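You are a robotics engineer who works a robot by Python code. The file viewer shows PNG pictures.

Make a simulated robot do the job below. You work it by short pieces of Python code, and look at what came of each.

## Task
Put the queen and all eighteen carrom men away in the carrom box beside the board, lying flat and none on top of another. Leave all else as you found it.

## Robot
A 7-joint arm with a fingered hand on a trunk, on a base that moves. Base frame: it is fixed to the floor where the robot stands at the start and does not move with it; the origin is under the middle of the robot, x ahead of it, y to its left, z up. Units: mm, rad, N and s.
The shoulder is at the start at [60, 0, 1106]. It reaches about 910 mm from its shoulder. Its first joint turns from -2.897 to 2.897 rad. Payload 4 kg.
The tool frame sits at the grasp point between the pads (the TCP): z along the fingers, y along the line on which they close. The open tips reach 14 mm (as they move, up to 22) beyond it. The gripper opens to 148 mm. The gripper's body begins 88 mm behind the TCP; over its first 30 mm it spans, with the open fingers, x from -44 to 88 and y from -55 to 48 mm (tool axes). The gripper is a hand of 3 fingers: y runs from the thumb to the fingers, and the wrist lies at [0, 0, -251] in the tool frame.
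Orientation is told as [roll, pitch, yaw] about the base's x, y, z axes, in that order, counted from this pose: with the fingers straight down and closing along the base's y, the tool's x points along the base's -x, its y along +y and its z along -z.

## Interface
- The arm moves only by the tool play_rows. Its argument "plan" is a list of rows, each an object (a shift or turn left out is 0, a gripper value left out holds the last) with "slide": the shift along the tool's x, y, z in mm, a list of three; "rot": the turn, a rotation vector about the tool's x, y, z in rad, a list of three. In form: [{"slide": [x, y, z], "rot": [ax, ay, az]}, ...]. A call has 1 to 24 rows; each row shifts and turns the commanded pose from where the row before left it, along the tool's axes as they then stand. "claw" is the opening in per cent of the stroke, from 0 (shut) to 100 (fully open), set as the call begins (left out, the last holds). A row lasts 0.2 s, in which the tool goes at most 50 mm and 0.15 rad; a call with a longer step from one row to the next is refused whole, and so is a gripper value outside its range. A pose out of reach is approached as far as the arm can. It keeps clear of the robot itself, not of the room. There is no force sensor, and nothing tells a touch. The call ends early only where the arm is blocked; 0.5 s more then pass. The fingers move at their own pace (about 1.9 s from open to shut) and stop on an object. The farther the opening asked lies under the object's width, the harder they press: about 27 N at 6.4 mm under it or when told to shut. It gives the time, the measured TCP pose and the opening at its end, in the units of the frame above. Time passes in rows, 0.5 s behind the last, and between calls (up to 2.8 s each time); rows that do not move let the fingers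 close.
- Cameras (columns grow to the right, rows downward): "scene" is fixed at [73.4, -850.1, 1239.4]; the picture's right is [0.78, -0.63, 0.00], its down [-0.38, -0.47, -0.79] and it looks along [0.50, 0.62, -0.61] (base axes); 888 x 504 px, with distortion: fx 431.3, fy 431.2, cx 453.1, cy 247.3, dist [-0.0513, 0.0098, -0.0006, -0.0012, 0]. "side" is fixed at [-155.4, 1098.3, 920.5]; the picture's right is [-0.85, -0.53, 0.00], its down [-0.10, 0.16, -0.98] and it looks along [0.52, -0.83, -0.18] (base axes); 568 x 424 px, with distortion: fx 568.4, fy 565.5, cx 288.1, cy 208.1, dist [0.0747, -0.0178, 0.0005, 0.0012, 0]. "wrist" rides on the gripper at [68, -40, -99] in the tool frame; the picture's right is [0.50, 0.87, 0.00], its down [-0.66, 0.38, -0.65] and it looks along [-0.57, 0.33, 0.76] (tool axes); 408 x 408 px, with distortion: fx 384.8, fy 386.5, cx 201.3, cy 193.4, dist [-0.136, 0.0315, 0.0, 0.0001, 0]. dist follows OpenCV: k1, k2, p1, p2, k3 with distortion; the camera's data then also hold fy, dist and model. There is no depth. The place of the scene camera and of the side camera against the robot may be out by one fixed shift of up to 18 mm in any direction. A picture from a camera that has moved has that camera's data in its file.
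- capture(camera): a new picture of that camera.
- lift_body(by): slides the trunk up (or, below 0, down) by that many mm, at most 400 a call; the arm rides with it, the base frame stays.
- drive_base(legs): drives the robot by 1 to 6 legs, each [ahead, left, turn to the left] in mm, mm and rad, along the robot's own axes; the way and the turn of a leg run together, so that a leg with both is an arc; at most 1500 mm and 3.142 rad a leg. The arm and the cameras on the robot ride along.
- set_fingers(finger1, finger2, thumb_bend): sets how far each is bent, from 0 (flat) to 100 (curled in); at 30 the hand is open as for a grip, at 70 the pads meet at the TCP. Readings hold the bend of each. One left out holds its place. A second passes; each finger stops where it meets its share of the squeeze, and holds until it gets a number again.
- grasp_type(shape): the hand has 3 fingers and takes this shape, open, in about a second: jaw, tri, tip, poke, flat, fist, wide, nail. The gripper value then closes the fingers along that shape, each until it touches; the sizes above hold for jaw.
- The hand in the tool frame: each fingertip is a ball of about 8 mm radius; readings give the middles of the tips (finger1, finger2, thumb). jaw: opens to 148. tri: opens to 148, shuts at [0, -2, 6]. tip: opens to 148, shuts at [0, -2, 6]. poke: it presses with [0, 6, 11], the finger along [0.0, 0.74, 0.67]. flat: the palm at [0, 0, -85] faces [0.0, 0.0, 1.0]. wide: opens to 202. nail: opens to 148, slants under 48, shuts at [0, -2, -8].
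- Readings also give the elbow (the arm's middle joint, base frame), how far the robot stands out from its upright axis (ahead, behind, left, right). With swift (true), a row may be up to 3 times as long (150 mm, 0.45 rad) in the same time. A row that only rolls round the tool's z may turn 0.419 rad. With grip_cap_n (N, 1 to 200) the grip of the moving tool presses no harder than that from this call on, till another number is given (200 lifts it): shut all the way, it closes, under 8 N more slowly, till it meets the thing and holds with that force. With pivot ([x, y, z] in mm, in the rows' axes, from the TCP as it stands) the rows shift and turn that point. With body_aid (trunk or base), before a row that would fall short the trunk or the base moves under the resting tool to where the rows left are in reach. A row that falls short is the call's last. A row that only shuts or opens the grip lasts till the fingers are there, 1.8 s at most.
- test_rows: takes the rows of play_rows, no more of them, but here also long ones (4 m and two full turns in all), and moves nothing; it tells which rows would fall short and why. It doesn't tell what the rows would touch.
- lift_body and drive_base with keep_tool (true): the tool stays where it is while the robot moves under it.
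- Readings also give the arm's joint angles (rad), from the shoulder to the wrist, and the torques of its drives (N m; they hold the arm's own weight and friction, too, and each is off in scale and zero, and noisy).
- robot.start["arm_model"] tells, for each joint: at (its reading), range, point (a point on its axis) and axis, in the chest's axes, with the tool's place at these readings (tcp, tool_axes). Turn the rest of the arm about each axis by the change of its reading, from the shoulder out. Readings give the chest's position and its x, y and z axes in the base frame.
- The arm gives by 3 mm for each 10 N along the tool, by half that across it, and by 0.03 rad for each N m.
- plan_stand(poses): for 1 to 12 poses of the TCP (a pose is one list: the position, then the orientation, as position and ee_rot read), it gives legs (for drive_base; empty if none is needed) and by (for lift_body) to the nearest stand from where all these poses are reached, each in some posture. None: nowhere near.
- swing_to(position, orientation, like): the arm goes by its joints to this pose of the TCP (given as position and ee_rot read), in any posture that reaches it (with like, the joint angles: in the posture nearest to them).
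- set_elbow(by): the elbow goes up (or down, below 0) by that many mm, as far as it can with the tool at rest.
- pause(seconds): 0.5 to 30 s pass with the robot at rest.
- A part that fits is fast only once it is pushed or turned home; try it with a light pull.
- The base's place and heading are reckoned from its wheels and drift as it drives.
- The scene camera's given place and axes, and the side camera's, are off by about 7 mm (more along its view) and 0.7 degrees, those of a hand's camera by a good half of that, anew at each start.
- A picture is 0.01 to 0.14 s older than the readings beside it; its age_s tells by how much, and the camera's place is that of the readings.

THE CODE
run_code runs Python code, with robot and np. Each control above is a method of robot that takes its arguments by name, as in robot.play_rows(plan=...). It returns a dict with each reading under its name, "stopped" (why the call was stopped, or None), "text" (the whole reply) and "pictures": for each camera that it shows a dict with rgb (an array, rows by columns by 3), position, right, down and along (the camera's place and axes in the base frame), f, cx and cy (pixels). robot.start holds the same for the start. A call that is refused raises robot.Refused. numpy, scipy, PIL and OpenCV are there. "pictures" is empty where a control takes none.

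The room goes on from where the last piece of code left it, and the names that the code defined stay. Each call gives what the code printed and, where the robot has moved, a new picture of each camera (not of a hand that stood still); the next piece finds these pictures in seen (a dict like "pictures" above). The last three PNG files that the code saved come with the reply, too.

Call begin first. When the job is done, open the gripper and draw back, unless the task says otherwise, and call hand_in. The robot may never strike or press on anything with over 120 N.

Request:
begin()

```text
The code runs in /workdir/runs/start0.
time: 0.0
position: [185.7, -269.5, 854.8]
ee_rot: [-0.001, -0.001, -0.001]
finger_gap: 147.9
shape: jaw
bend: [30.0, 30.0, 30.0]
fingertips: [[71.1, 41.5, 5.8], [-71.2, 40.6, 6.1], [0.3, -82.2, 5.9]]
joint angles: [1.545, 0.435, 0.445, 2.435, -0.548, 0.358, -2.189]
joint torques: [-0.92, -10.9, 1.19, -3.13, 0.03, -0.04, 0.14]
elbow: [81.5, -170.6, 1399.1]
trunk travel left (down, up): [-541.0, 49.0]
robot x, y, heading: [1.7, -0.3, 0.001]
stands out: [268.0, 285.0, 327.0, 360.0]
chest position: [-0.3, -0.4, 1105.1]
chest axes: [[1.0, 0.0, 0.0], [0.0, 1.0, 0.0], [0.0, 0.0, 1.0]]
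at 0 s; pictures: scene, wrist, side
```

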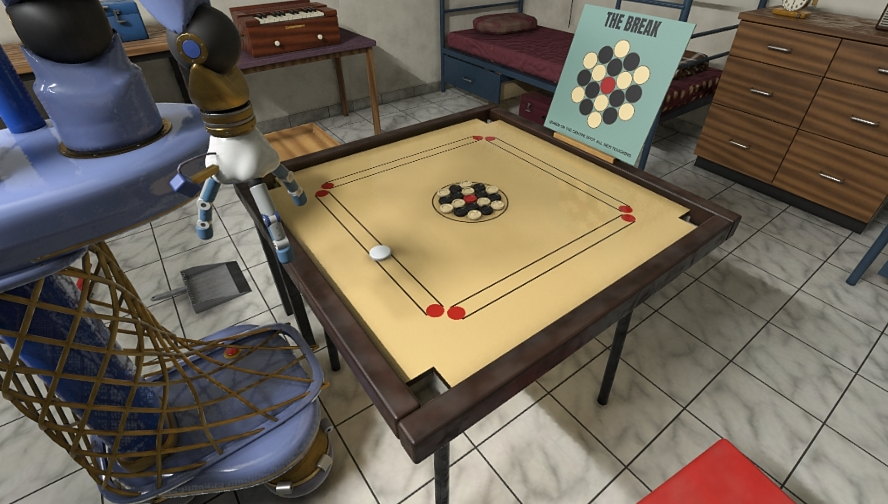

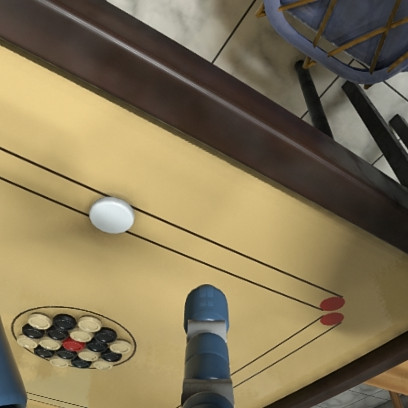

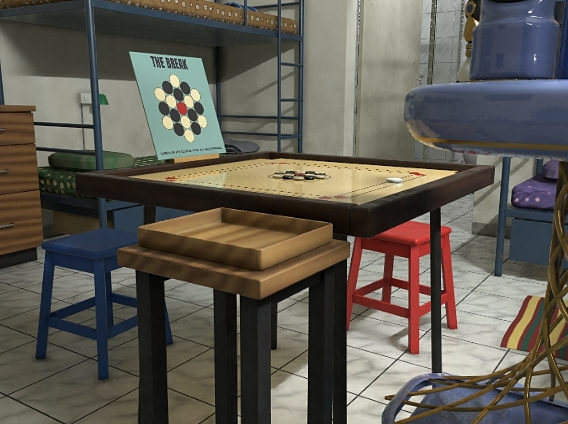

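```python
import numpy as np, cv2, json
from PIL import Image
s=robot.start
for k,v in s.items():
    if k not in('pictures',): print(k, ':', v if k!='text' else '')
for k,p in s['pictures'].items():
    print(k,{a:b for a,b in p.items() if a!='rgb'})
def up(rgb,box,f,name):
    x0,y0,x1,y1=box
    im=Image.fromarray(rgb[y0:y1,x0:x1]).resize((int((x1-x0)*f),int((y1-y0)*f)),Image.BICUBIC); im.save(name)
P=s['pictures']
up(P['scene']['rgb'],(220,80,760,480),2.5,'a.png')
up(P['side']['rgb'],(60,130,520,330),3,'b.png')
up(P['wrist']['rgb'],(0,0,408,408),2.5,'c.png')
```

```text
stopped : None
text : 
time : 0.0
position : [185.7, -269.5, 854.8]
ee_rot : [-0.001, -0.001, -0.001]
finger_gap : 147.9
shape : jaw
bend : [30.0, 30.0, 30.0]
fingertips : [[71.1, 41.5, 5.8], [-71.2, 40.6, 6.1], [0.3, -82.2, 5.9]]
joint angles : [1.545, 0.435, 0.445, 2.435, -0.548, 0.358, -2.189]
joint torques : [-0.92, -10.9, 1.19, -3.13, 0.03, -0.04, 0.14]
elbow : [81.5, -170.6, 1399.1]
trunk travel left (down, up) : [-541.0, 49.0]
robot x, y, heading : [1.7, -0.3, 0.001]
stands out : [268.0, 285.0, 327.0, 360.0]
chest position : [-0.3, -0.4, 1105.1]
chest axes : [[1.0, 0.0, 0.0], [0.0, 1.0, 0.0], [0.0, 0.0, 1.0]]
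arm_model : {'at': [1.54514, 0.43546, 0.44558, 2.43561, -0.54716, 0.35744, -2.18847], 'range': [[-2.86234, 2.86234], [-1.46608, 2.05949], [-2.56563, 2.56563], [0.03491, 2.56563], [-2.86234, 2.86234], [-2.00713, 2.00713], [-3.00197, 3.00197]], 'point': [[60.0, 0.0, -161.7], [60.0, 0.0, 0.2], [61.1, -42.5, 91.8], [80.2, -171.3, 291.5], [122.5, -224.7, 205.4], [185.1, -269.3, -0.6], [185.1, -269.3, -70.6]], 'axis': [[0.0, 0.0, -1.0], [0.9997, 0.0256, 0.0], [0.0108, -0.4216, 0.9067], [0.892, 0.4138, 0.1817], [0.2849, -0.2027, -0.9369], [0.5792, 0.8152, -0.0002], [-0.0003, 0.0, -1.0]], 'slides': [False, False, False, False, False, False, False], 'tcp': [185.0, -269.3, -251.3], 'tool_axes': [[-1.0, 0.0001, 0.0003], [0.0001, 1.0, 0.0], [-0.0003, 0.0, -1.0]]}
scene {'position': array([  73.4, -850.1, 1239.4]), 'right': array([ 0.7802, -0.6255,  0.    ]), 'down': array([-0.3803, -0.4744, -0.7939]), 'along': array([ 0.4966,  0.6194, -0.608 ]), 'f': 431.3, 'cx': 453.1, 'cy': 247.3, 'fy': 431.2, 'dist': array([-0.0513,  0.0098, -0.0006, -0.0012,  0.    ]), 'model': 'radial', 'age_s': 0.051}
wrist {'position': array([ 115.3, -310.2,  954.5]), 'right': array([-4.999e-01,  8.661e-01,  4.000e-04]), 'down': array([0.6556, 0.3782, 0.6537]), 'along': array([ 0.5659,  0.3271, -0.7568]), 'f': 384.8, 'cx': 201.3, 'cy': 193.4, 'fy': 386.5, 'dist': array([-1.36e-01,  3.15e-02,  0.00e+00,  1.00e-04,  0.00e+00]), 'model': 'radial', 'age_s': 0.029}
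side {'position': array([-155.4, 1098.3,  920.5]), 'right': array([-0.8467, -0.532 ,  0.    ]), 'down': array([-0.0981,  0.1561, -0.9829]), 'along': array([ 0.5229, -0.8322, -0.1843]), 'f': 568.4, 'cx': 288.1, 'cy': 208.1, 'fy': 565.5, 'dist': array([ 0.0747, -0.0178,  0.0005,  0.0012,  0.    ]), 'model': 'radial', 'age_s': 0.033}
at 0 s; pictures: a.png, b.png, c.png
```

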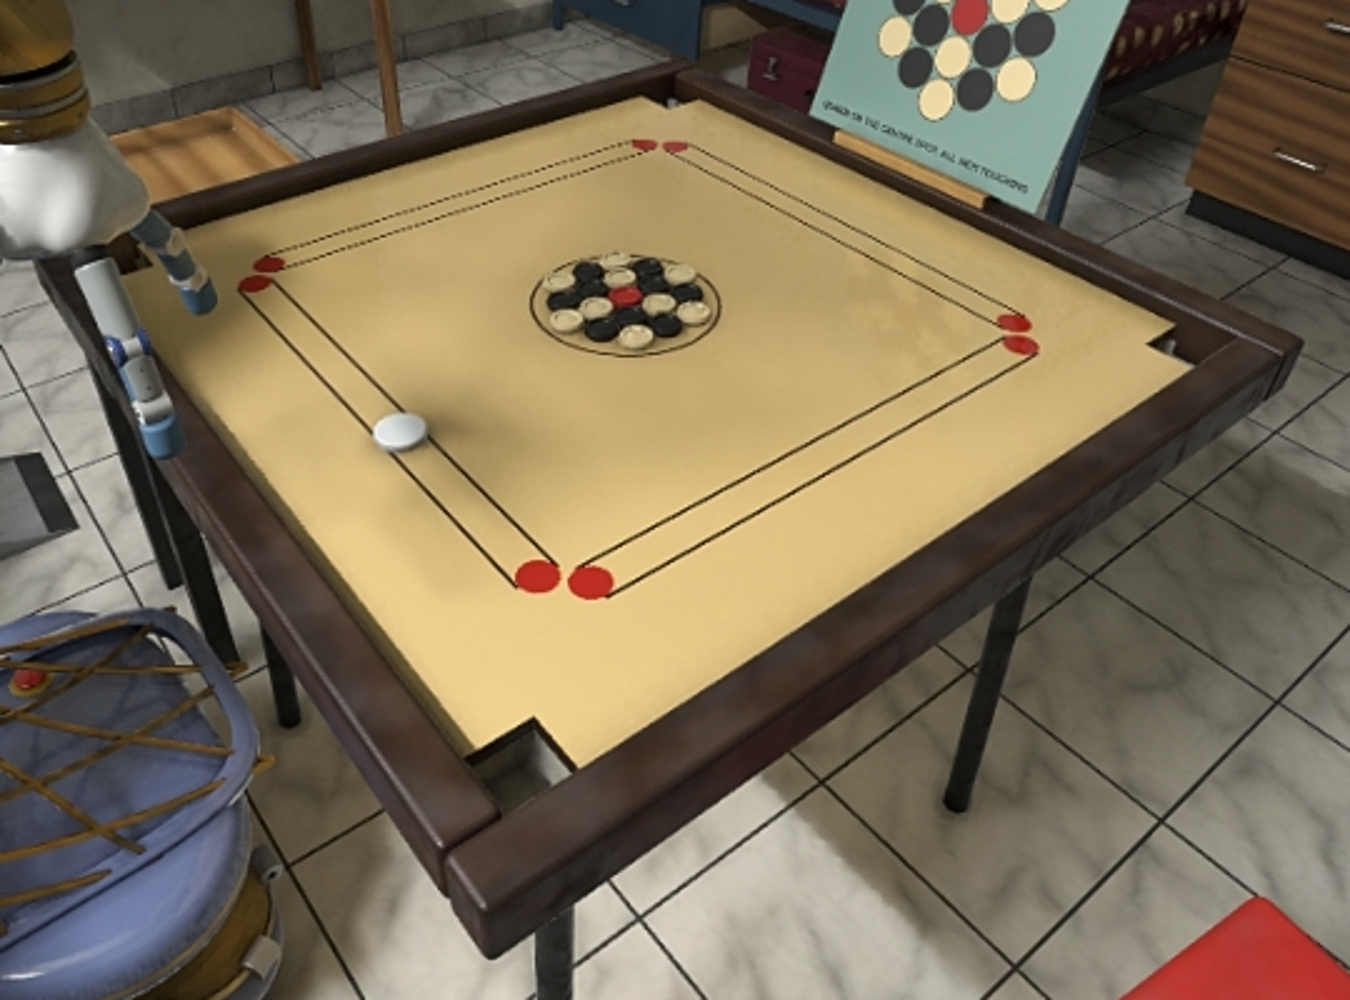

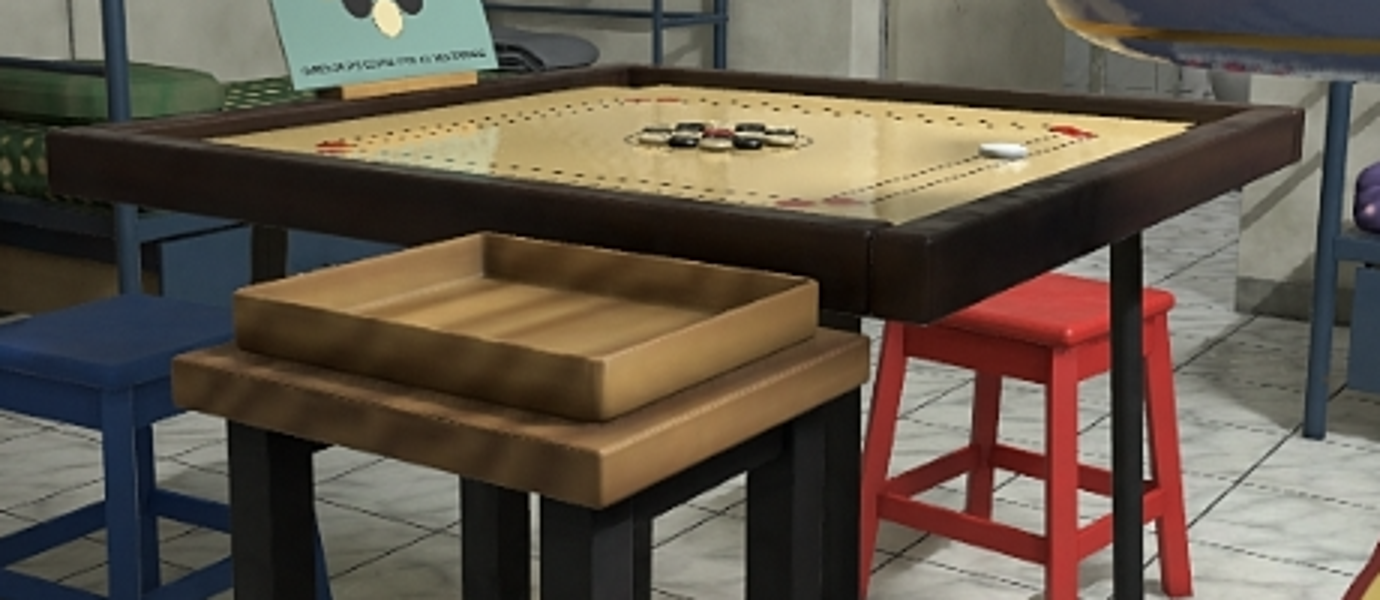

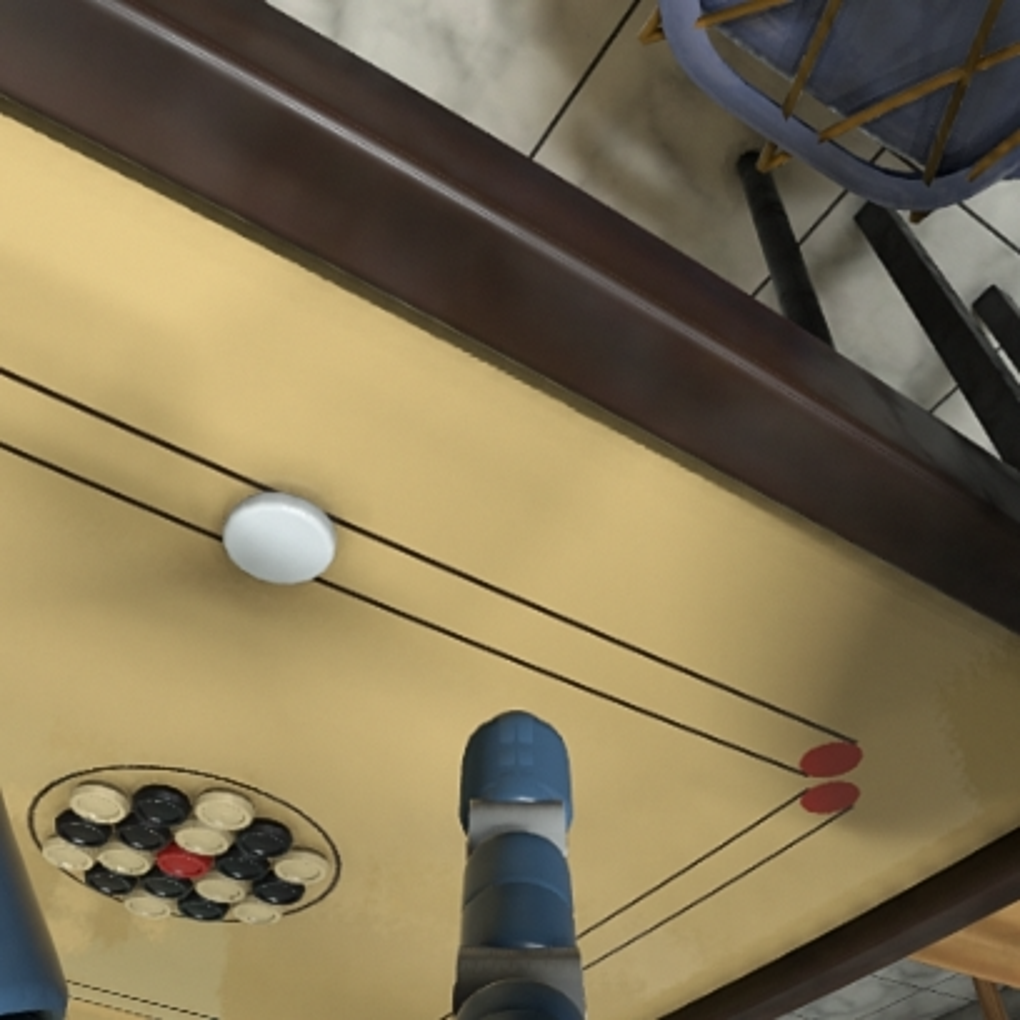

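```python
from scipy.spatial.transform import Rotation as Rot
def Kd(p): return np.array([[p['f'],0,p['cx']],[0,p.get('fy',p['f']),p['cy']],[0,0,1.]]), np.array(p['dist'],float)
def Rc(p): return np.array([p['right'],p['down'],p['along']],float).T
def ray(p,uv):
    K,d=Kd(p)
    n=cv2.undistortPointsIter(np.array(uv,float).reshape(-1,1,2),K,d,None,None,(cv2.TERM_CRITERIA_COUNT|cv2.TERM_CRITERIA_EPS,50,1e-9)).reshape(-1,2)
    v=np.c_[n,np.ones(len(n))]@Rc(p).T
    v/=np.linalg.norm(v,axis=1)[:,None]
    return v if np.ndim(uv)>1 else v[0]
def onz(p,uv,z):
    v=ray(p,uv); o=np.array(p['position'],float)
    if v.ndim==1: return o+v*(z-o[2])/v[2]
    return o+v*((z-o[2])/v[:,2])[:,None]
def proj(p,X):
    K,d=Kd(p); X=np.array(X,float)
    Xc=(X.reshape(-1,3)-np.array(p['position']))@Rc(p)
    uv,_=cv2.projectPoints(Xc,np.zeros(3),np.zeros(3),K,d)
    return uv.reshape(-1,2) if X.ndim>1 else uv.reshape(2)
def tri(obs):
    A=np.zeros((3,3));b=np.zeros(3)
    for p,uv in obs:
        v=ray(p,uv);M=np.eye(3)-np.outer(v,v);A+=M;b+=M@np.array(p['position'])
    X=np.linalg.solve(A,b)
    return X.round(1),[ (proj(p,X)-uv).round(1).tolist() for p,uv in obs]
sc,wr,sd=P['scene'],P['wrist'],P['side']
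A=lambda x,y:(220+(x+.5)/2.5-.5,80+(y+.5)/2.5-.5)
B=lambda x,y:(60+(x+.5)/3-.5,130+(y+.5)/3-.5)
C=lambda x,y:((x+.5)/2.5-.5,(y+.5)/2.5-.5)
print('queen',tri([(sc,A(625,295)),(wr,C(184,860)),(sd,B(718,130))]))
print('striker',tri([(sc,A(400,429)),(wr,C(279,541)),(sd,B(1003,148))]))
print('red1',tri([(sc,A(255,284)),(wr,C(830,759)),(sd,B(843,201))]))
print('red2',tri([(sc,A(268,264)),(wr,C(829,797)),(sd,B(795,204))]))
print('box corner far',tri([(sc,A(230,108)),(sd,B(236,293))]))
for n,uv in [('c',A(490,930)),('r',A(1303,340)),('far',A(680,62))]:
    print(n,onz(sc,uv,740))
```

```text
queen (array([ 630.3, -214.3,  722.3]), [[-0.5, 4.6], [-1.2, 14.9], [1.3, 3.1]])
striker (array([ 370.2, -254.8,  722.5]), [[0.3, 3.8], [0.3, 18.5], [3.2, 2.2]])
red1 (array([381.2,  25.5, 716.3]), [[1.0, 4.3], [3.2, 14.0], [2.1, 2.4]])
red2 (array([407.1,  50.8, 716.1]), [[1.2, 4.7], [3.7, 13.4], [1.7, 2.1]])
box corner far (array([543.7, 454.5, 722.4]), [[-0.4, 2.2], [-2.1, -3.7]])
c [ 197.52885848 -624.67491533  740.        ]
r [1037.08970314 -643.46372667  740.        ]
far [1081.45484739  197.77443044  740.        ]
at 0 s; pictures: none, as the robot has not moved
```

```python
import time
R0=np.diag([-1.,1,-1])
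def Rof(e): return Rot.from_euler('xyz',e).as_matrix()@R0
S={'r':robot.start}
def upd(r):
    S['r']=r
    if r.get('stopped'): print('STOPPED',r['stopped'])
    return r
def pos(): return np.array(S['r']['position'],float)
def ori(): return Rof(S['r']['ee_rot'])
def mkrows(p0,Ra,p1,Rb,step=45,rstep=0.13,n=None):
    rv=Rot.from_matrix(Ra.T@Rb).as_rotvec(); d=np.array(p1,float)-p0
    if n is None: n=max(1,int(np.ceil(max(np.linalg.norm(d)/step,np.linalg.norm(rv)/rstep))))
    rows=[];R=Ra.copy()
    for i in range(n):
        rows.append({'slide':(R.T@d/n).tolist(),'rot':(rv/n).tolist()})
        R=R@Rot.from_rotvec(rv/n).as_matrix()
    return rows
def path(wps,step=45,rstep=0.13):
    p,R=pos(),ori();rows=[]
    for w in wps:
        q=np.array(w[0],float);Rb=R if w[1] is None else (Rof([0,0,w[1]]) if np.ndim(w[1])==0 else (Rof(w[1]) if np.ndim(w[1])==1 else w[1]))
        rows+=mkrows(p,R,q,Rb,w[2] if len(w)>2 else step,rstep);p,R=q,Rb
    return rows
def play(rows,**kw):
    for i in range(0,len(rows),24):
        r=upd(robot.play_rows(plan=rows[i:i+24],**kw))
        if r.get('stopped'): break
    return r
def go(p,e=None,step=45,**kw): return play(path([(p,e)],step),**kw)
def st():
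    r=S['r'];print({k:r.get(k) for k in['time','position','ee_rot','finger_gap','joint angles','joint torques','chest position','robot x, y, heading']})
for tgt in [(630,-215,720),(700,-215,720),(560,-215,720),(440,350,700),(540,450,700)]:
    print(tgt,robot.test_rows(plan=mkrows(pos(),ori(),tgt,Rof([0,0,0]),n=1))['text'])
r=go((330,-270,930),0);print(r['text'])
```

```text
(630, -215, 720) every row is in reach
fingertips at the last pose, as now bent (base frame): [[558.0, -173.0, 713.0], [700.0, -173.0, 713.0], [629.0, -296.0, 713.0]]
(700, -215, 720) would fall short: row 1 (row 1: the arm is stretched; short by 28.0 mm and 0.0 rad; no clear posture reaches the last pose from here; it does with the base 100.0 mm ahead and 0.0 to the left; it does with the tool turned by [0.0, -0.524, 0.0] rad about the base axes; with body_aid the robot looks for a place from which the rows are in reach)
fingertips at the last pose, as now bent (base frame): [[628.0, -173.0, 713.0], [770.0, -173.0, 713.0], [699.0, -296.0, 713.0]]
(560, -215, 720) every row is in reach
fingertips at the last pose, as now bent (base frame): [[488.0, -173.0, 713.0], [630.0, -173.0, 713.0], [559.0, -296.0, 713.0]]
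(440, 350, 700) would fall short: row 1 (row 1: joint 4 at its end (1 is at the shoulder); short by 622.0 mm and 0.0 rad; another posture of the arm reaches the last pose; with body_aid the robot looks for a place from which the rows are in reach)
fingertips at the last pose, as now bent (base frame): [[367.0, 391.0, 694.0], [509.0, 392.0, 694.0], [439.0, 269.0, 694.0]]
(540, 450, 700) would fall short: row 1 (row 1: joint 4 at its end (1 is at the shoulder); short by 744.0 mm and 0.0 rad; the last pose is in reach with the trunk moved by -50.0 mm; with body_aid the robot looks for a place from which the rows are in reach)
fingertips at the last pose, as now bent (base frame): [[467.0, 492.0, 694.0], [609.0, 492.0, 694.0], [538.0, 369.0, 694.0]]
time: 1.3
position: [332.2, -268.4, 928.0]
ee_rot: [0.001, 0.002, 0.0]
finger_gap: 147.9
shape: jaw
bend: [30.0, 30.0, 30.0]
fingertips: [[71.1, 41.5, 5.8], [-71.2, 40.6, 6.1], [0.3, -82.2, 5.9]]
joint angles: [1.302, 0.421, 0.611, 2.108, -0.367, 0.719, -2.021]
joint torques: [-0.99, -11.76, 1.77, -5.11, 0.03, -0.07, 0.08]
elbow: [124.7, -154.8, 1400.2]
joints allow a turn about the tool's z of: [6.283, -1.571]
trunk travel left (down, up): [-541.0, 49.0]
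robot x, y, heading: [1.7, -0.3, 0.001]
stands out: [414.0, 285.0, 327.0, 360.0]
chest position: [-0.4, -0.5, 1105.1]
chest axes: [[1.0, 0.0, 0.0001], [0.0, 1.0, 0.0001], [-0.0001, -0.0001, 1.0]]
at 1 s; pictures: scene, wrist, side
```

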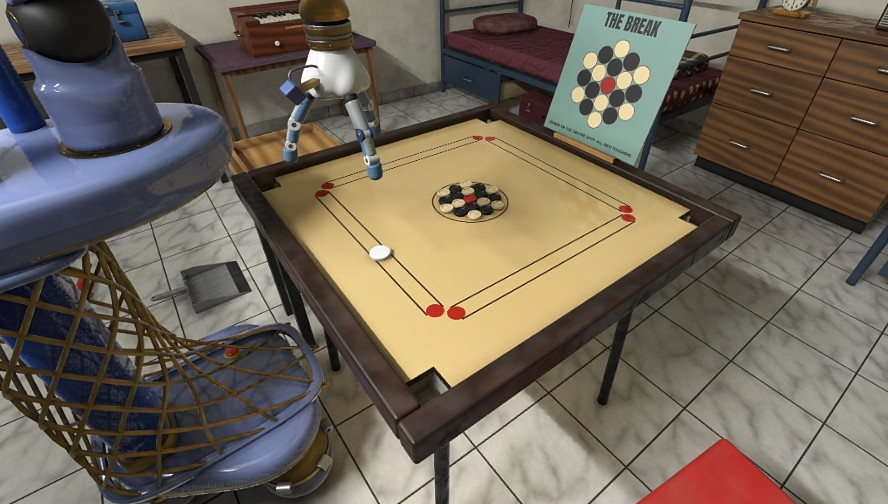

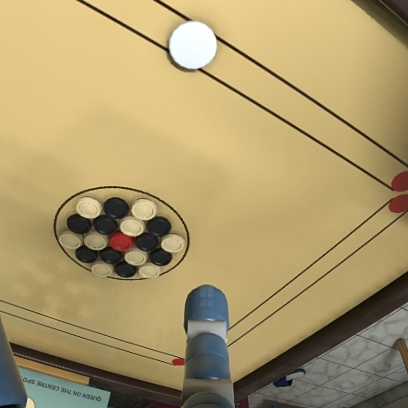

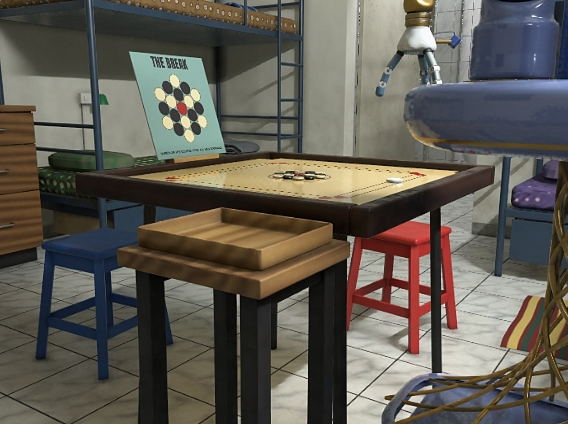

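```python
r=upd(robot.grasp_type(shape='nail'));print(r['text'])
views=[]
def cap(cam='wrist'):
    r=robot.capture(camera=cam); p=r['pictures'][cam]
    if 'position' in r: S['r']=r
    p['tcp']=pos();p['R']=ori()
    return p
r=robot.capture(camera='wrist');print(r.keys());print(r['text'])
views.append(cap())
for p_,y in [((450,-300,850),0),((530,-270,800),0),((520,-250,880),0.4),((560,-200,820),-0.6),((520,-150,850),-1.0)]:
    rows=path([(p_,y)])
    t=robot.test_rows(plan=rows)['text']
    if not t.startswith('every'): print(p_,t);continue
    r=play(rows);print(r['pictures'].keys());st();views.append(cap())
def sheet(ims,name,cols=3,f=1.0):
    ims=[cv2.resize(i,None,fx=f,fy=f,interpolation=cv2.INTER_CUBIC) for i in ims]
    while len(ims)%cols: ims.append(np.zeros_like(ims[0]))
    Image.fromarray(np.vstack([np.hstack(ims[i:i+cols]) for i in range(0,len(ims),cols)])).save(name)
sheet([v['rgb'] for v in views],'a.png',3,1.3)
```

```text
time: 2.2
position: [332.0, -268.4, 927.5]
ee_rot: [0.001, 0.002, 0.001]
finger_gap: 147.9
shape: nail
bend: [30.0, 30.0, 30.0]
fingertips: [[71.1, 41.5, 5.8], [-71.2, 40.6, 6.1], [0.3, -82.2, 5.9]]
joint angles: [1.304, 0.421, 0.613, 2.11, -0.367, 0.714, -2.023]
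joint torques: [-0.62, -11.61, 1.84, -5.03, -0.03, -0.11, 0.13]
elbow: [124.7, -154.8, 1400.2]
trunk travel left (down, up): [-541.0, 49.0]
robot x, y, heading: [1.7, -0.3, 0.001]
stands out: [414.0, 285.0, 327.0, 360.0]
chest position: [-0.3, -0.4, 1105.1]
chest axes: [[1.0, 0.0, 0.0], [0.0, 1.0, 0.0], [0.0, 0.0, 1.0]]
dict_keys(['stopped', 'text', 'taken', 'pictures'])
taken
dict_keys([])
{'time': 3.6, 'position': [448.7, -303.6, 850.4], 'ee_rot': [0.001, 0.005, 0.001], 'finger_gap': 147.9, 'joint angles': [1.011, 0.815, 0.48, 1.689, -0.506, 0.768, -1.857], 'joint torques': [-0.98, -17.62, 2.51, -4.82, -0.09, -0.07, 0.22], 'chest position': [-0.2, -0.4, 1105.1], 'robot x, y, heading': [1.7, -0.3, 0.001]}
dict_keys([])
{'time': 4.7, 'position': [531.5, -268.1, 802.6], 'ee_rot': [-0.003, -0.003, 0.0], 'finger_gap': 147.9, 'joint angles': [0.799, 1.012, 0.44, 1.443, -0.527, 0.803, -1.742], 'joint torques': [-1.1, -19.47, 2.61, -4.73, -0.15, -0.05, 0.21], 'chest position': [-0.5, -0.5, 1105.1], 'robot x, y, heading': [1.7, -0.3, 0.001]}
dict_keys([])
{'time': 5.9, 'position': [519.4, -249.7, 880.1], 'ee_rot': [-0.006, -0.004, 0.398], 'finger_gap': 147.9, 'joint angles': [0.89, 0.85, 0.585, 1.555, -0.557, 0.902, -2.082], 'joint torques': [-0.77, -17.57, 3.49, -5.65, -0.01, 0.05, 0.1], 'chest position': [-0.1, -0.4, 1105.1], 'robot x, y, heading': [1.7, -0.3, 0.001]}
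dict_keys([])
{'time': 7.9, 'position': [557.6, -198.7, 821.0], 'ee_rot': [0.004, 0.009, -0.601], 'finger_gap': 147.9, 'joint angles': [0.59, 0.941, 0.316, 1.47, -0.353, 0.794, -1.115], 'joint torques': [-0.47, -19.37, 2.27, -4.7, -0.11, -0.1, 0.07], 'chest position': [-0.3, -0.4, 1105.1], 'robot x, y, heading': [1.7, -0.3, 0.001]}
dict_keys([])
{'time': 9.2, 'position': [519.7, -151.1, 849.7], 'ee_rot': [0.0, -0.006, -0.998], 'finger_gap': 147.9, 'joint angles': [0.492, 0.747, 0.239, 1.738, -0.265, 0.681, -0.681], 'joint torques': [-0.83, -16.87, 2.08, -5.39, 0.05, -0.02, 0.12], 'chest position': [-0.2, -0.6, 1105.4], 'robot x, y, heading': [1.7, -0.3, 0.001]}
at 9 s; pictures: scene, wrist, side, a.png
```

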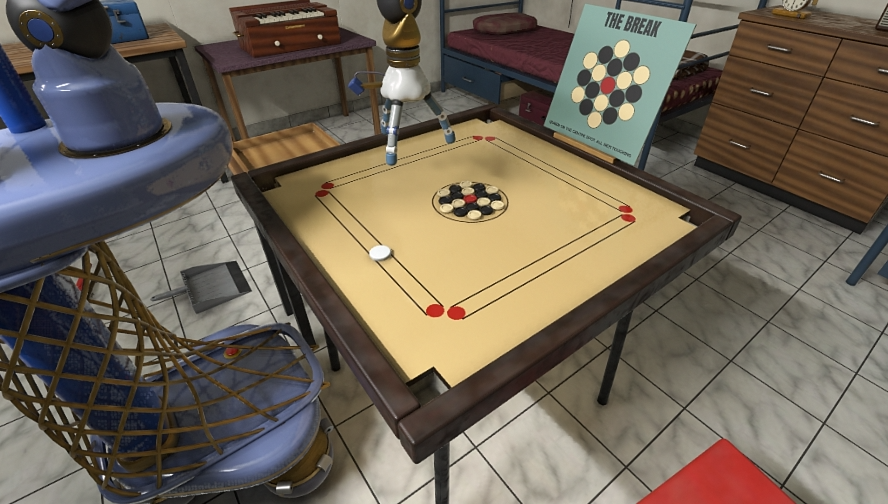

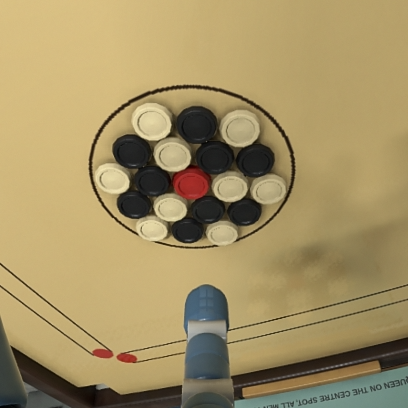

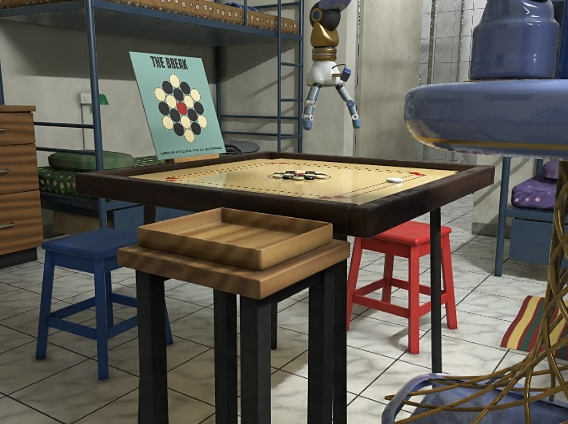

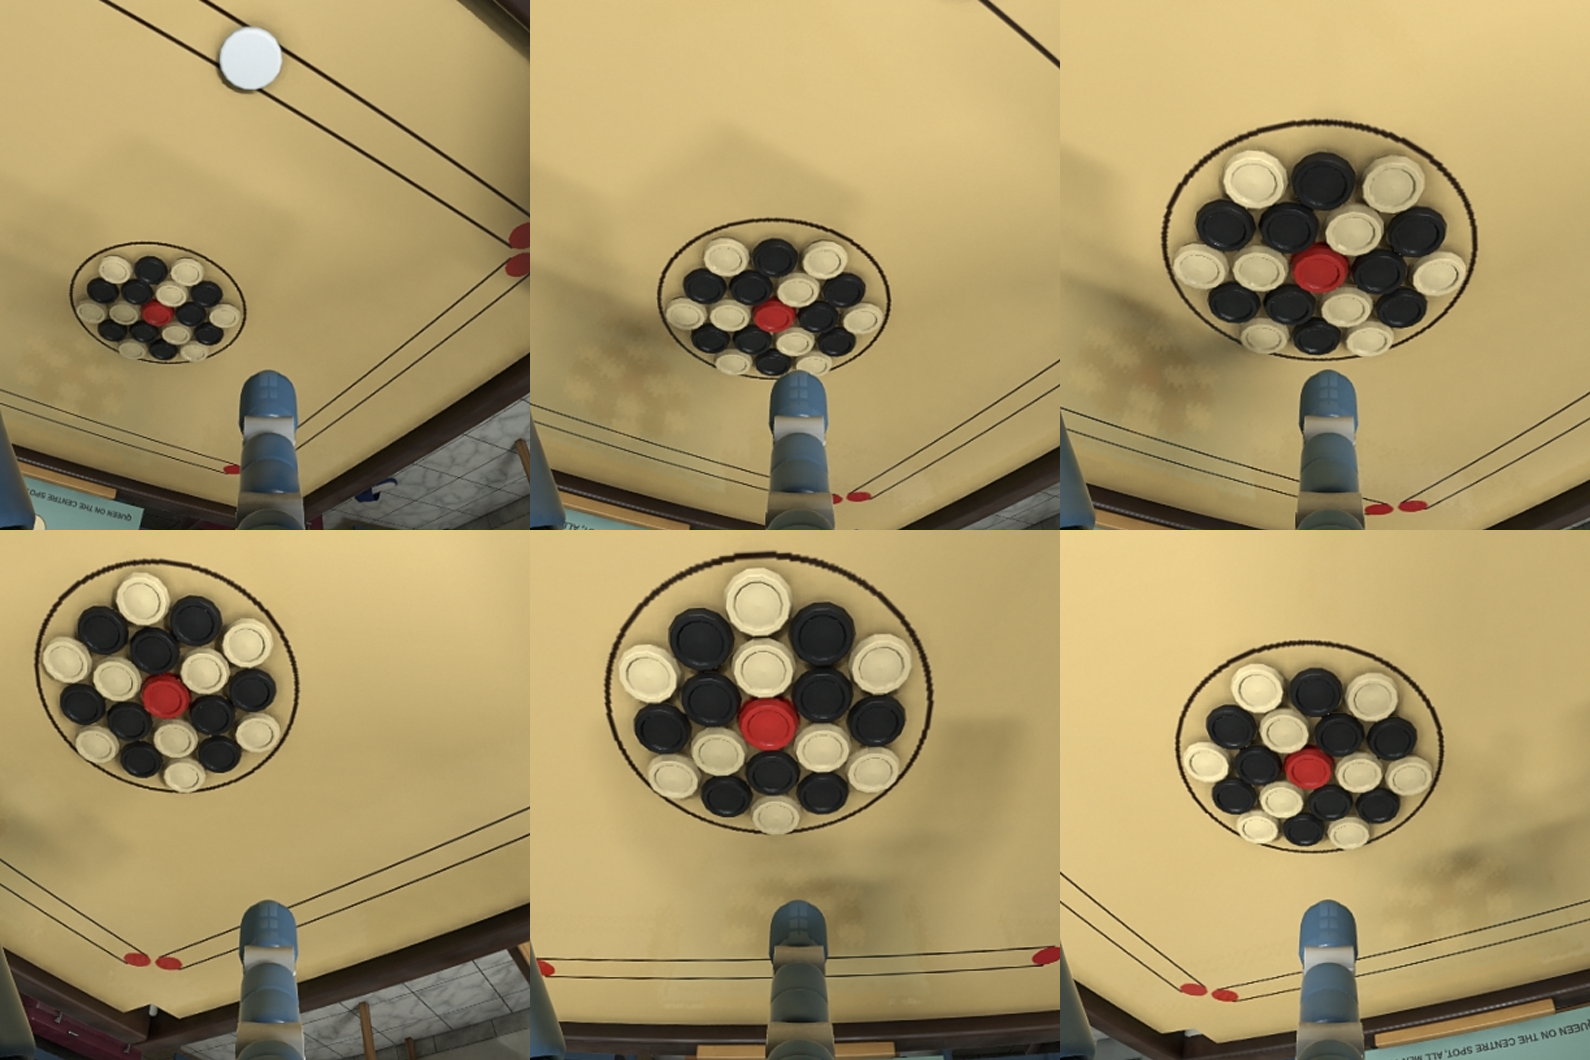

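```python
import re
def redc(rgb):
    f=rgb.astype(int);m=((f[...,0]>110)&(f[...,0]>2.2*f[...,1])&(f[...,0]>2.2*f[...,2])).astype(np.uint8)
    m=cv2.morphologyEx(m,cv2.MORPH_CLOSE,np.ones((3,3),np.uint8))
    n,l,stt,c=cv2.connectedComponentsWithStats(m)
    return [(c[i],stt[i,4]) for i in range(1,n) if stt[i,4]>40]
obs=[]
for v in views:
    cs=redc(v['rgb']); uv0=proj(v,[630,-215,722]); c=min(cs,key=lambda a:np.linalg.norm(a[0]-uv0))[0]
    obs.append((v,c))
    print(c.round(1), 'cam in tool',(v['R'].T@(v['position']-v['tcp'])).round(1), (v['R'].T@v['along']).round(4),(v['R'].T@v['right']).round(4))
print(tri(obs))
def tips_of(rows):
    t=robot.test_rows(plan=rows)['text']
    return np.array(json.loads(re.search(r'\(base frame\): (\[\[.*?\]\])',t).group(1)))
def cmdpose():
    ft=np.array(S['r']['fingertips'])
    a=tips_of([{'slide':[0,0,0]}]).mean(0)
    ax=[]
    for i in range(3):
        e=np.zeros(3);e[i]=3000
        ax.append((tips_of([{'slide':e.tolist()}]).mean(0)-a)/3000)
    U,_,Vt=np.linalg.svd(np.array(ax).T);R=U@Vt
    return a-R@ft.mean(0),R
pc,Rcm=cmdpose();print(pc,Rot.from_matrix(Rcm@R0).as_euler('xyz'));st()
print(robot.test_rows(plan=[{'slide':[0,0,0]}]))
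```

```text
[120.8 241.7] cam in tool [  68.8  -40.  -100.9] [-0.5686  0.3249  0.7558] [0.4989 0.8666 0.0028]
[187.8 243.6] cam in tool [ 70.1 -40.4 -99.5] [-0.5698  0.3251  0.7547] [0.4967 0.868  0.0013]
[199.9 208.5] cam in tool [  69.2  -40.8 -100.4] [-0.5652  0.3283  0.7567] [ 0.5009  0.8655 -0.0013]
[127.1 129. ] cam in tool [ 69.8 -40.7 -98.7] [-0.5648  0.329   0.7568] [ 0.5005  0.8656 -0.0028]
[182.7 149.1] cam in tool [ 67.8 -41.4 -99.4] [-0.566   0.3276  0.7566] [5.014e-01 8.652e-01 5.000e-04]
[190.5 183.8] cam in tool [  68.7  -39.4 -100. ] [-0.5674  0.3262  0.7561] [ 4.984e-01  8.670e-01 -2.000e-04]
(array([ 624.1, -217.2,  704. ]), [[0.3, -1.4], [0.7, 0.3], [-0.7, -0.1], [-1.1, 3.0], [0.2, 0.8], [-1.9, -1.2]])
Traceback (most recent call last):
  File "code5", line 26, in <module>
    pc,Rcm=cmdpose();print(pc,Rot.from_matrix(Rcm@R0).as_euler('xyz'));st()
           ~~~~~~~^^
  File "code5", line 23, in cmdpose
    ax.append((tips_of([{'slide':e.tolist()}]).mean(0)-a)/3000)
               ~~~~~~~^^^^^^^^^^^^^^^^^^^^^^^^
  File "code5", line 15, in tips_of
    t=robot.test_rows(plan=rows)['text']
      ~~~~~~~~~~~~~~~^^^^^^^^^^^
Refused: 3000.0 is not a number from -1500 to 1500
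at 9 s; pictures: scene, wrist, side
```

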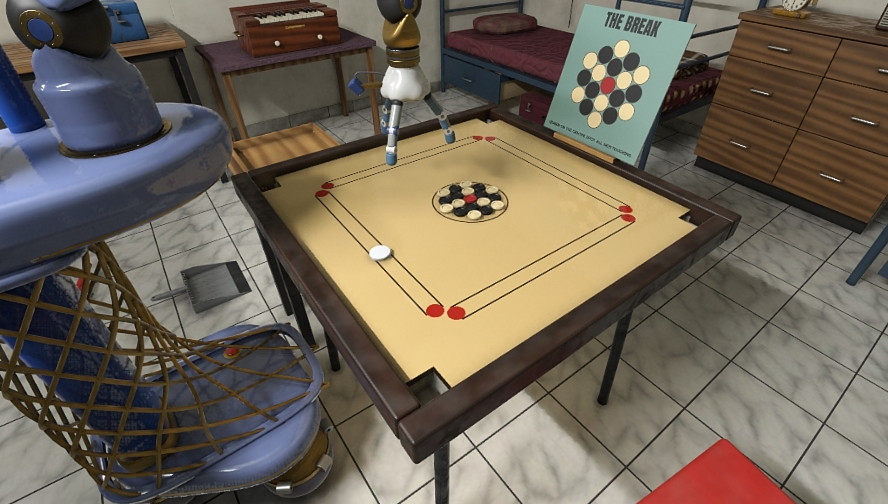

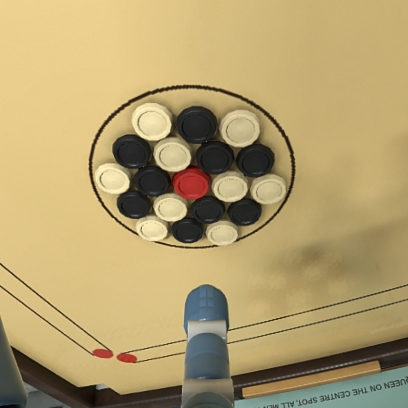

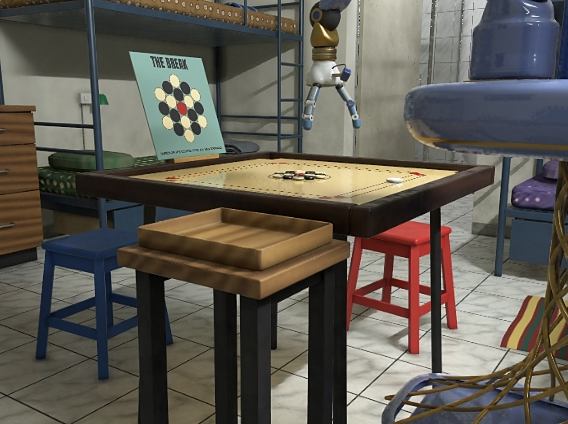

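```python
from scipy.optimize import least_squares
from scipy.ndimage import map_coordinates, gaussian_filter
def cmdpose():
    ft=np.array(S['r']['fingertips'])
    a=tips_of([{'slide':[0,0,0]}]).mean(0)
    ax=[]
    for i in range(3):
        e=np.zeros(3);e[i]=1400
        ax.append((tips_of([{'slide':e.tolist()}]).mean(0)-a)/1400)
    U,_,Vt=np.linalg.svd(np.array(ax).T);R=U@Vt
    return a-R@ft.mean(0),R
pc,Rcm=cmdpose();print(pc,Rot.from_matrix(Rcm@R0).as_euler('xyz'));st()
def ringpts(v,c=(624,-217),z=698,r=86):
    g=gaussian_filter(v['rgb'].astype(float)[...,:2].mean(2),0.7);out=[]
    rs=np.arange(r-5,r+12,0.1)
    for a in np.arange(0,2*np.pi,0.06):
        X=np.c_[c[0]+rs*np.cos(a),c[1]+rs*np.sin(a),np.full(len(rs),z)]
        uv=proj(v,X)
        if uv.min()<3 or uv.max()>404: continue
        val=map_coordinates(g,[uv[:,1],uv[:,0]],order=1)
        i=val.argmin()
        if 15<i<len(rs)-15 and val[i]<0.7*min(val[0],val[-1]) and min(val[0],val[-1])>110: out.append(uv[i])
    return np.array(out)
ims=[]
for v in views:
    v['ring']=ringpts(v,r=84);im=cv2.resize(v['rgb'],None,fx=2,fy=2,interpolation=cv2.INTER_CUBIC)
    for u in v['ring']: cv2.circle(im,(int(u[0]*2+1),int(u[1]*2+1)),1,(0,255,0),-1)
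    ims.append(im);print(len(v['ring']))
sheet(ims,'a.png',3,0.7)
```

```text
[ 520.04751444 -150.69344199  848.26688416] [ 0.00133401 -0.00310318 -0.99798748]
{'time': 9.2, 'position': [519.7, -151.1, 849.7], 'ee_rot': [0.0, -0.006, -0.998], 'finger_gap': 147.9, 'joint angles': [0.492, 0.747, 0.239, 1.738, -0.265, 0.681, -0.681], 'joint torques': [-0.83, -16.87, 2.08, -5.39, 0.05, -0.02, 0.12], 'chest position': [-0.2, -0.6, 1105.4], 'robot x, y, heading': [1.7, -0.3, 0.001]}
79
83
90
101
93
92
at 9 s; pictures: scene, wrist, side, a.png
```

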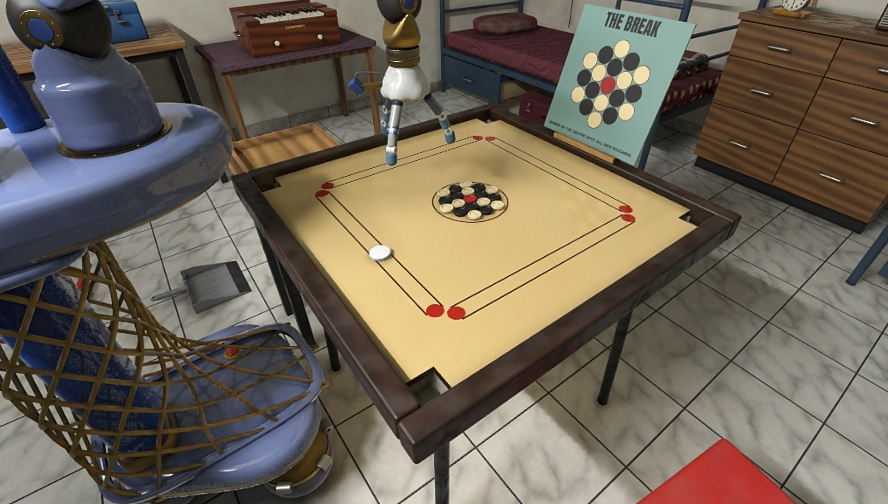

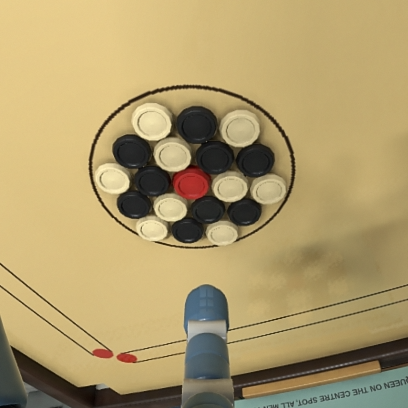

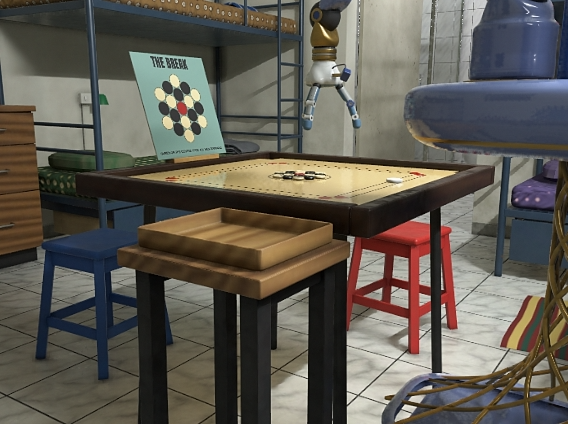

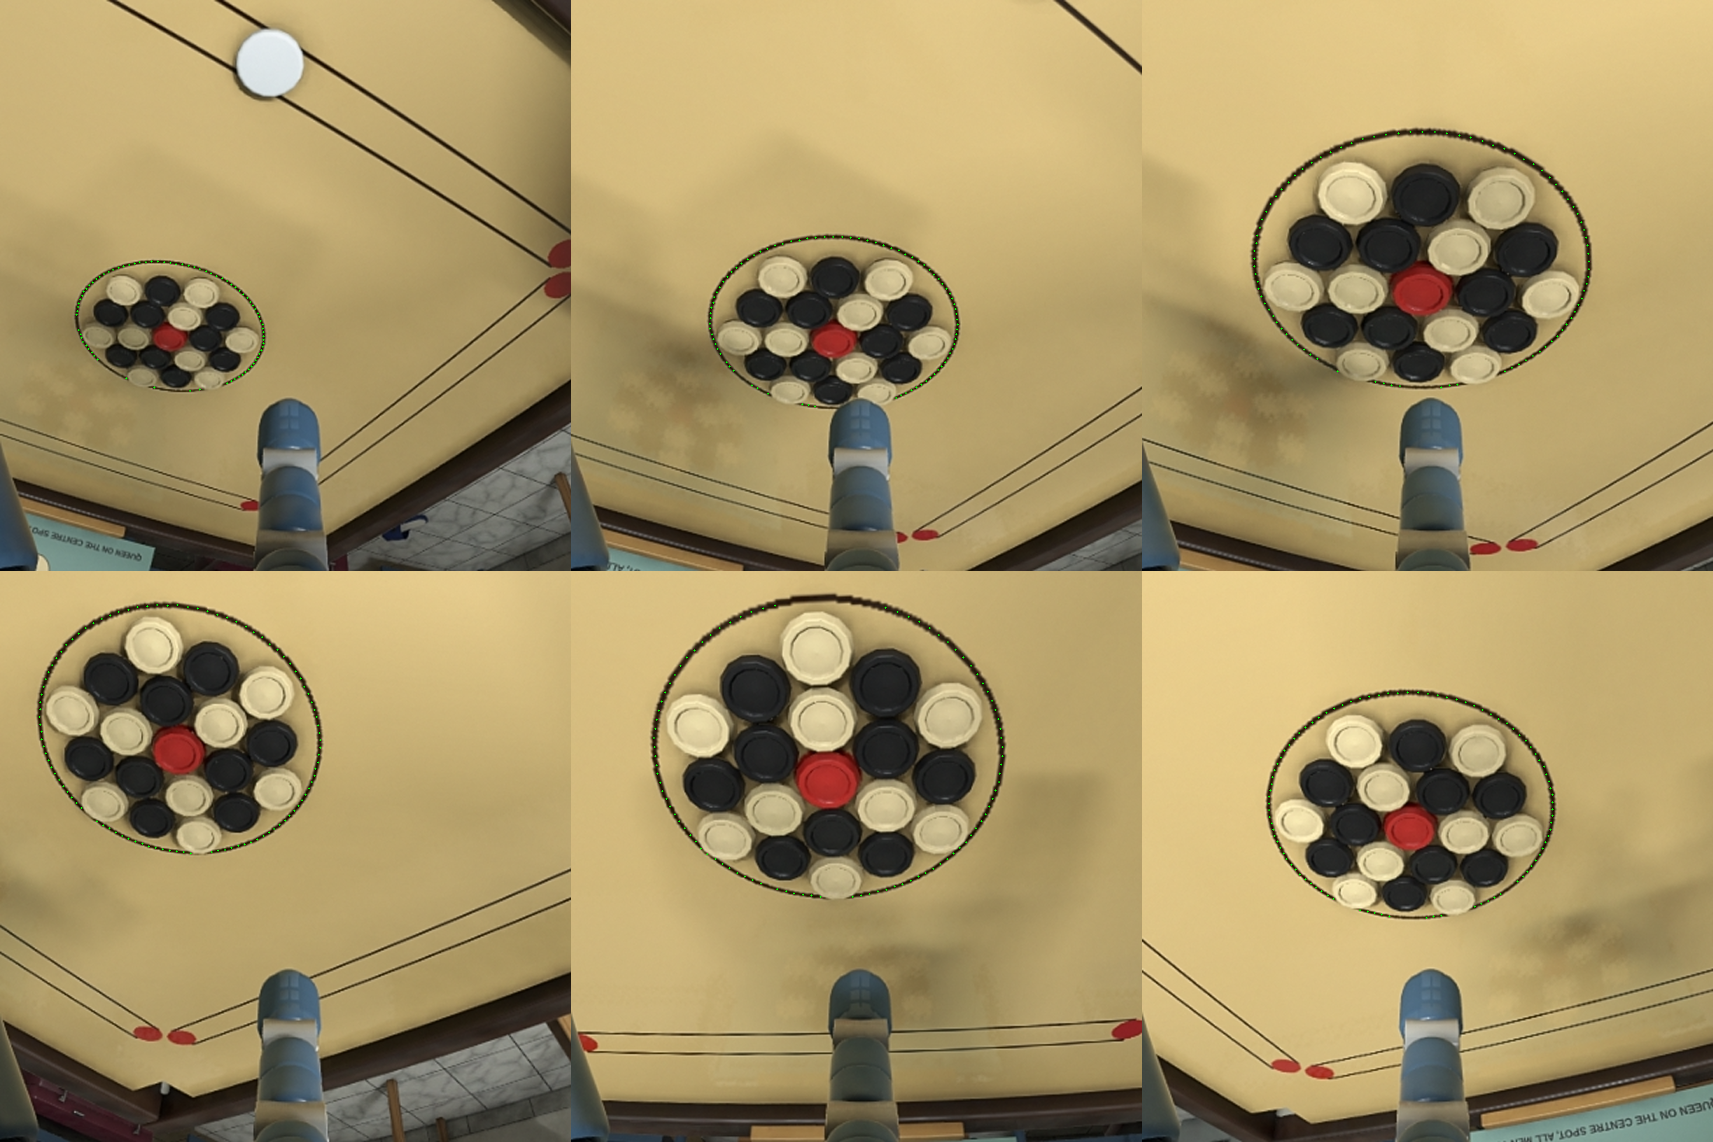

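```python
CM={'p':pc,'R':Rcm}
def sync(): CM['p'],CM['R']=cmdpose()
def toR(e,R): return R if e is None else (Rof([0,0,e]) if np.ndim(e)==0 else (Rof(e) if np.ndim(e)==1 else e))
def path(wps,step=45,rstep=0.13):
    p,R=CM['p'].copy(),CM['R'].copy();rows=[]
    for w in wps:
        q=np.array(w[0],float);Rb=toR(w[1],R)
        rows+=mkrows(p,R,q,Rb,w[2] if len(w)>2 else step,rstep);p,R=q,Rb
    return rows
def play(rows,**kw):
    for i in range(0,len(rows),24):
        r=upd(robot.play_rows(plan=rows[i:i+24],**kw))
        for w in rows[i:i+24]:
            CM['p']=CM['p']+CM['R']@np.array(w.get('slide',[0,0,0]),float)
            CM['R']=CM['R']@Rot.from_rotvec(w.get('rot',[0,0,0])).as_matrix()
        if r.get('stopped') or 'short' in r['text']:
            print(r['text']);sync();raise RuntimeError('stopped')
    return r
def ok(rows):
    t=robot.test_rows(plan=rows[:24])['text']
    if not t.startswith('every'): print(t.split('\n')[0]);return False
    return True
def go(p,e=None,step=45,**kw):
    rows=path([(p,e)],step)
    assert ok(rows)
    return play(rows,**kw)
def cap(cam='wrist'):
    p=robot.capture(camera=cam)['pictures'][cam]
    p['tcp']=pos();p['R']=ori();p['cp']=CM['p'].copy();p['cR']=CM['R'].copy()
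    return p
for p_,y in [((600,-140,800),-1.7),((630,-170,770),-2.2),((600,-200,770),-1.0),((595,-240,765),0.2),((600,-290,800),0.9),((640,-290,800),1.4),((540,-220,900),-0.5)]:
    rows=path([(p_,y)])
    if not ok(rows): continue
    r=play(rows);v=cap();v['ring']=ringpts(v,r=84);views.append(v)
    print(p_,y,S['r']['position'],S['r']['ee_rot'],len(v['ring']),'cam in cmd',(v['cR'].T@(v['position']-v['cp'])).round(1),(v['cR'].T@v['along']).round(4),(v['cR'].T@v['right']).round(4))
def corr(v,x):
    R=Rc(v);R2=R@Rot.from_rotvec(x[3:6]).as_matrix();w=dict(v)
    w['position']=np.array(v['position'])+R@x[:3];w['right'],w['down'],w['along']=R2.T
    return w
def res(x,vs):
    out=[x[:3]/4,x[3:6]/0.007]
    for i,v in enumerate(vs):
        d=x[10+6*i:16+6*i];out+= [d[:3]/0.5,d[3:]/0.002]
        X=onz(corr(v,x[:6]+d),v['ring'],x[8])
        out.append((np.linalg.norm(X[:,:2]-x[6:8],axis=1)-x[9])/0.3)
    return np.concatenate(out)
vs=[v for v in views if len(v['ring'])>20]
x0=np.r_[np.zeros(6),624,-217,698,86,np.zeros(6*len(vs))]
o=least_squares(res,x0,args=(vs,),loss='soft_l1',x_scale=np.r_[1,1,1,.003,.003,.003,1,1,1,1,np.tile([1,1,1,.003,.003,.003],len(vs))])
print(o.x[:10].round(4));print(o.x[10:].reshape(-1,6).round(4))
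print(np.sqrt(np.diag(np.linalg.inv(o.jac.T@o.jac)))[:10])
```

```text
(600, -140, 800) -1.7 [597.8, -140.4, 800.0] [0.001, -0.005, -1.699] 68 cam in cmd [ 66.2 -41.  -99.2] [-0.5684  0.3286  0.7543] [0.5018 0.865  0.0014]
(630, -170, 770) -2.2 [630.4, -171.1, 768.8] [-0.005, -0.004, -2.199] 41 cam in cmd [ 68.6 -36.4 -97.2] [-0.5691  0.3222  0.7566] [0.5002 0.8658 0.0075]
(600, -200, 770) -1.0 [600.6, -202.1, 770.8] [0.003, -0.004, -0.994] 63 cam in cmd [  64.   -40.8 -100.1] [-0.5666  0.3327  0.7539] [ 5.057e-01  8.627e-01 -8.000e-04]
(595, -240, 765) 0.2 [594.9, -240.6, 764.8] [0.002, 0.001, 0.205] 70 cam in cmd [  67.3  -43.8 -100.1] [-0.5634  0.3306  0.7571] [ 0.5029  0.8643 -0.0032]
(600, -290, 800) 0.9 [600.3, -291.1, 803.7] [0.004, 0.0, 0.902] 92 cam in cmd [  70.8  -42.2 -101.9] [-0.5663  0.3295  0.7555] [ 0.5005  0.8658 -0.0024]
would fall short: row 4 (row 4: joint 7 at its end (1 is at the shoulder); short by 8.0 mm and 0.087 rad; another posture of the arm reaches the last pose; with body_aid the robot looks for a place from which the rows are in reach)
(540, -220, 900) -0.5 [540.7, -219.6, 900.6] [-0.001, 0.001, -0.498] 92 cam in cmd [ 67.2 -40.5 -99.1] [-0.5656  0.3275  0.7568] [5.014e-01 8.652e-01 3.000e-04]
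[-1.930100e+00  2.631200e+00  2.439400e+00  4.000000e-04 -4.700000e-03
 -5.000000e-04  6.261643e+02 -2.204339e+02  7.016080e+02  8.380510e+01]
[[-0.0000e+00 -3.2700e-01  4.2920e-01  1.4000e-03  1.0000e-04  1.0000e-04]
 [ 2.9880e-01  3.3790e-01  1.2450e-01 -5.0000e-04  1.4000e-03 -6.0000e-04]
 [-4.3510e-01 -2.2590e-01 -8.7500e-02  7.0000e-04 -9.0000e-04  6.0000e-04]
 [-2.1960e-01 -8.0000e-03 -2.9610e-01  2.0000e-04 -3.5000e-03 -6.0000e-04]
 [-1.9420e-01  1.8530e-01  2.8570e-01 -6.0000e-04 -0.0000e+00  5.0000e-04]
 [-3.3990e-01  2.8740e-01  6.4530e-01 -3.0000e-04 -1.2000e-03  2.0000e-04]
 [ 5.8910e-01 -4.1030e-01 -5.2200e-02  5.0000e-04 -3.0000e-04 -2.2000e-03]
 [-2.0890e-01  5.6220e-01 -5.4180e-01 -4.9000e-03  5.0000e-04  1.1000e-03]
 [ 3.7300e-02 -2.2350e-01 -1.4150e+00  1.1000e-03  4.0000e-04  3.0000e-04]
 [ 1.0708e+00 -3.1020e-01  3.5920e-01  3.0000e-04  8.0000e-04 -5.0000e-04]
 [ 1.2060e-01  3.4300e-02  4.3300e-02 -1.0000e-04  6.0000e-04  1.0000e-04]
 [-8.9600e-02  2.1290e-01 -1.6930e-01 -4.0000e-04  0.0000e+00  3.0000e-04]]
[6.18303114e-01 3.37358338e+00 3.87712633e+00 8.81115897e-04
 2.33451052e-03 2.60060136e-03 3.49954040e-01 2.94471040e-01
 5.14364647e+00 2.13232861e-01]
at 21 s; pictures: scene, wrist, side
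```

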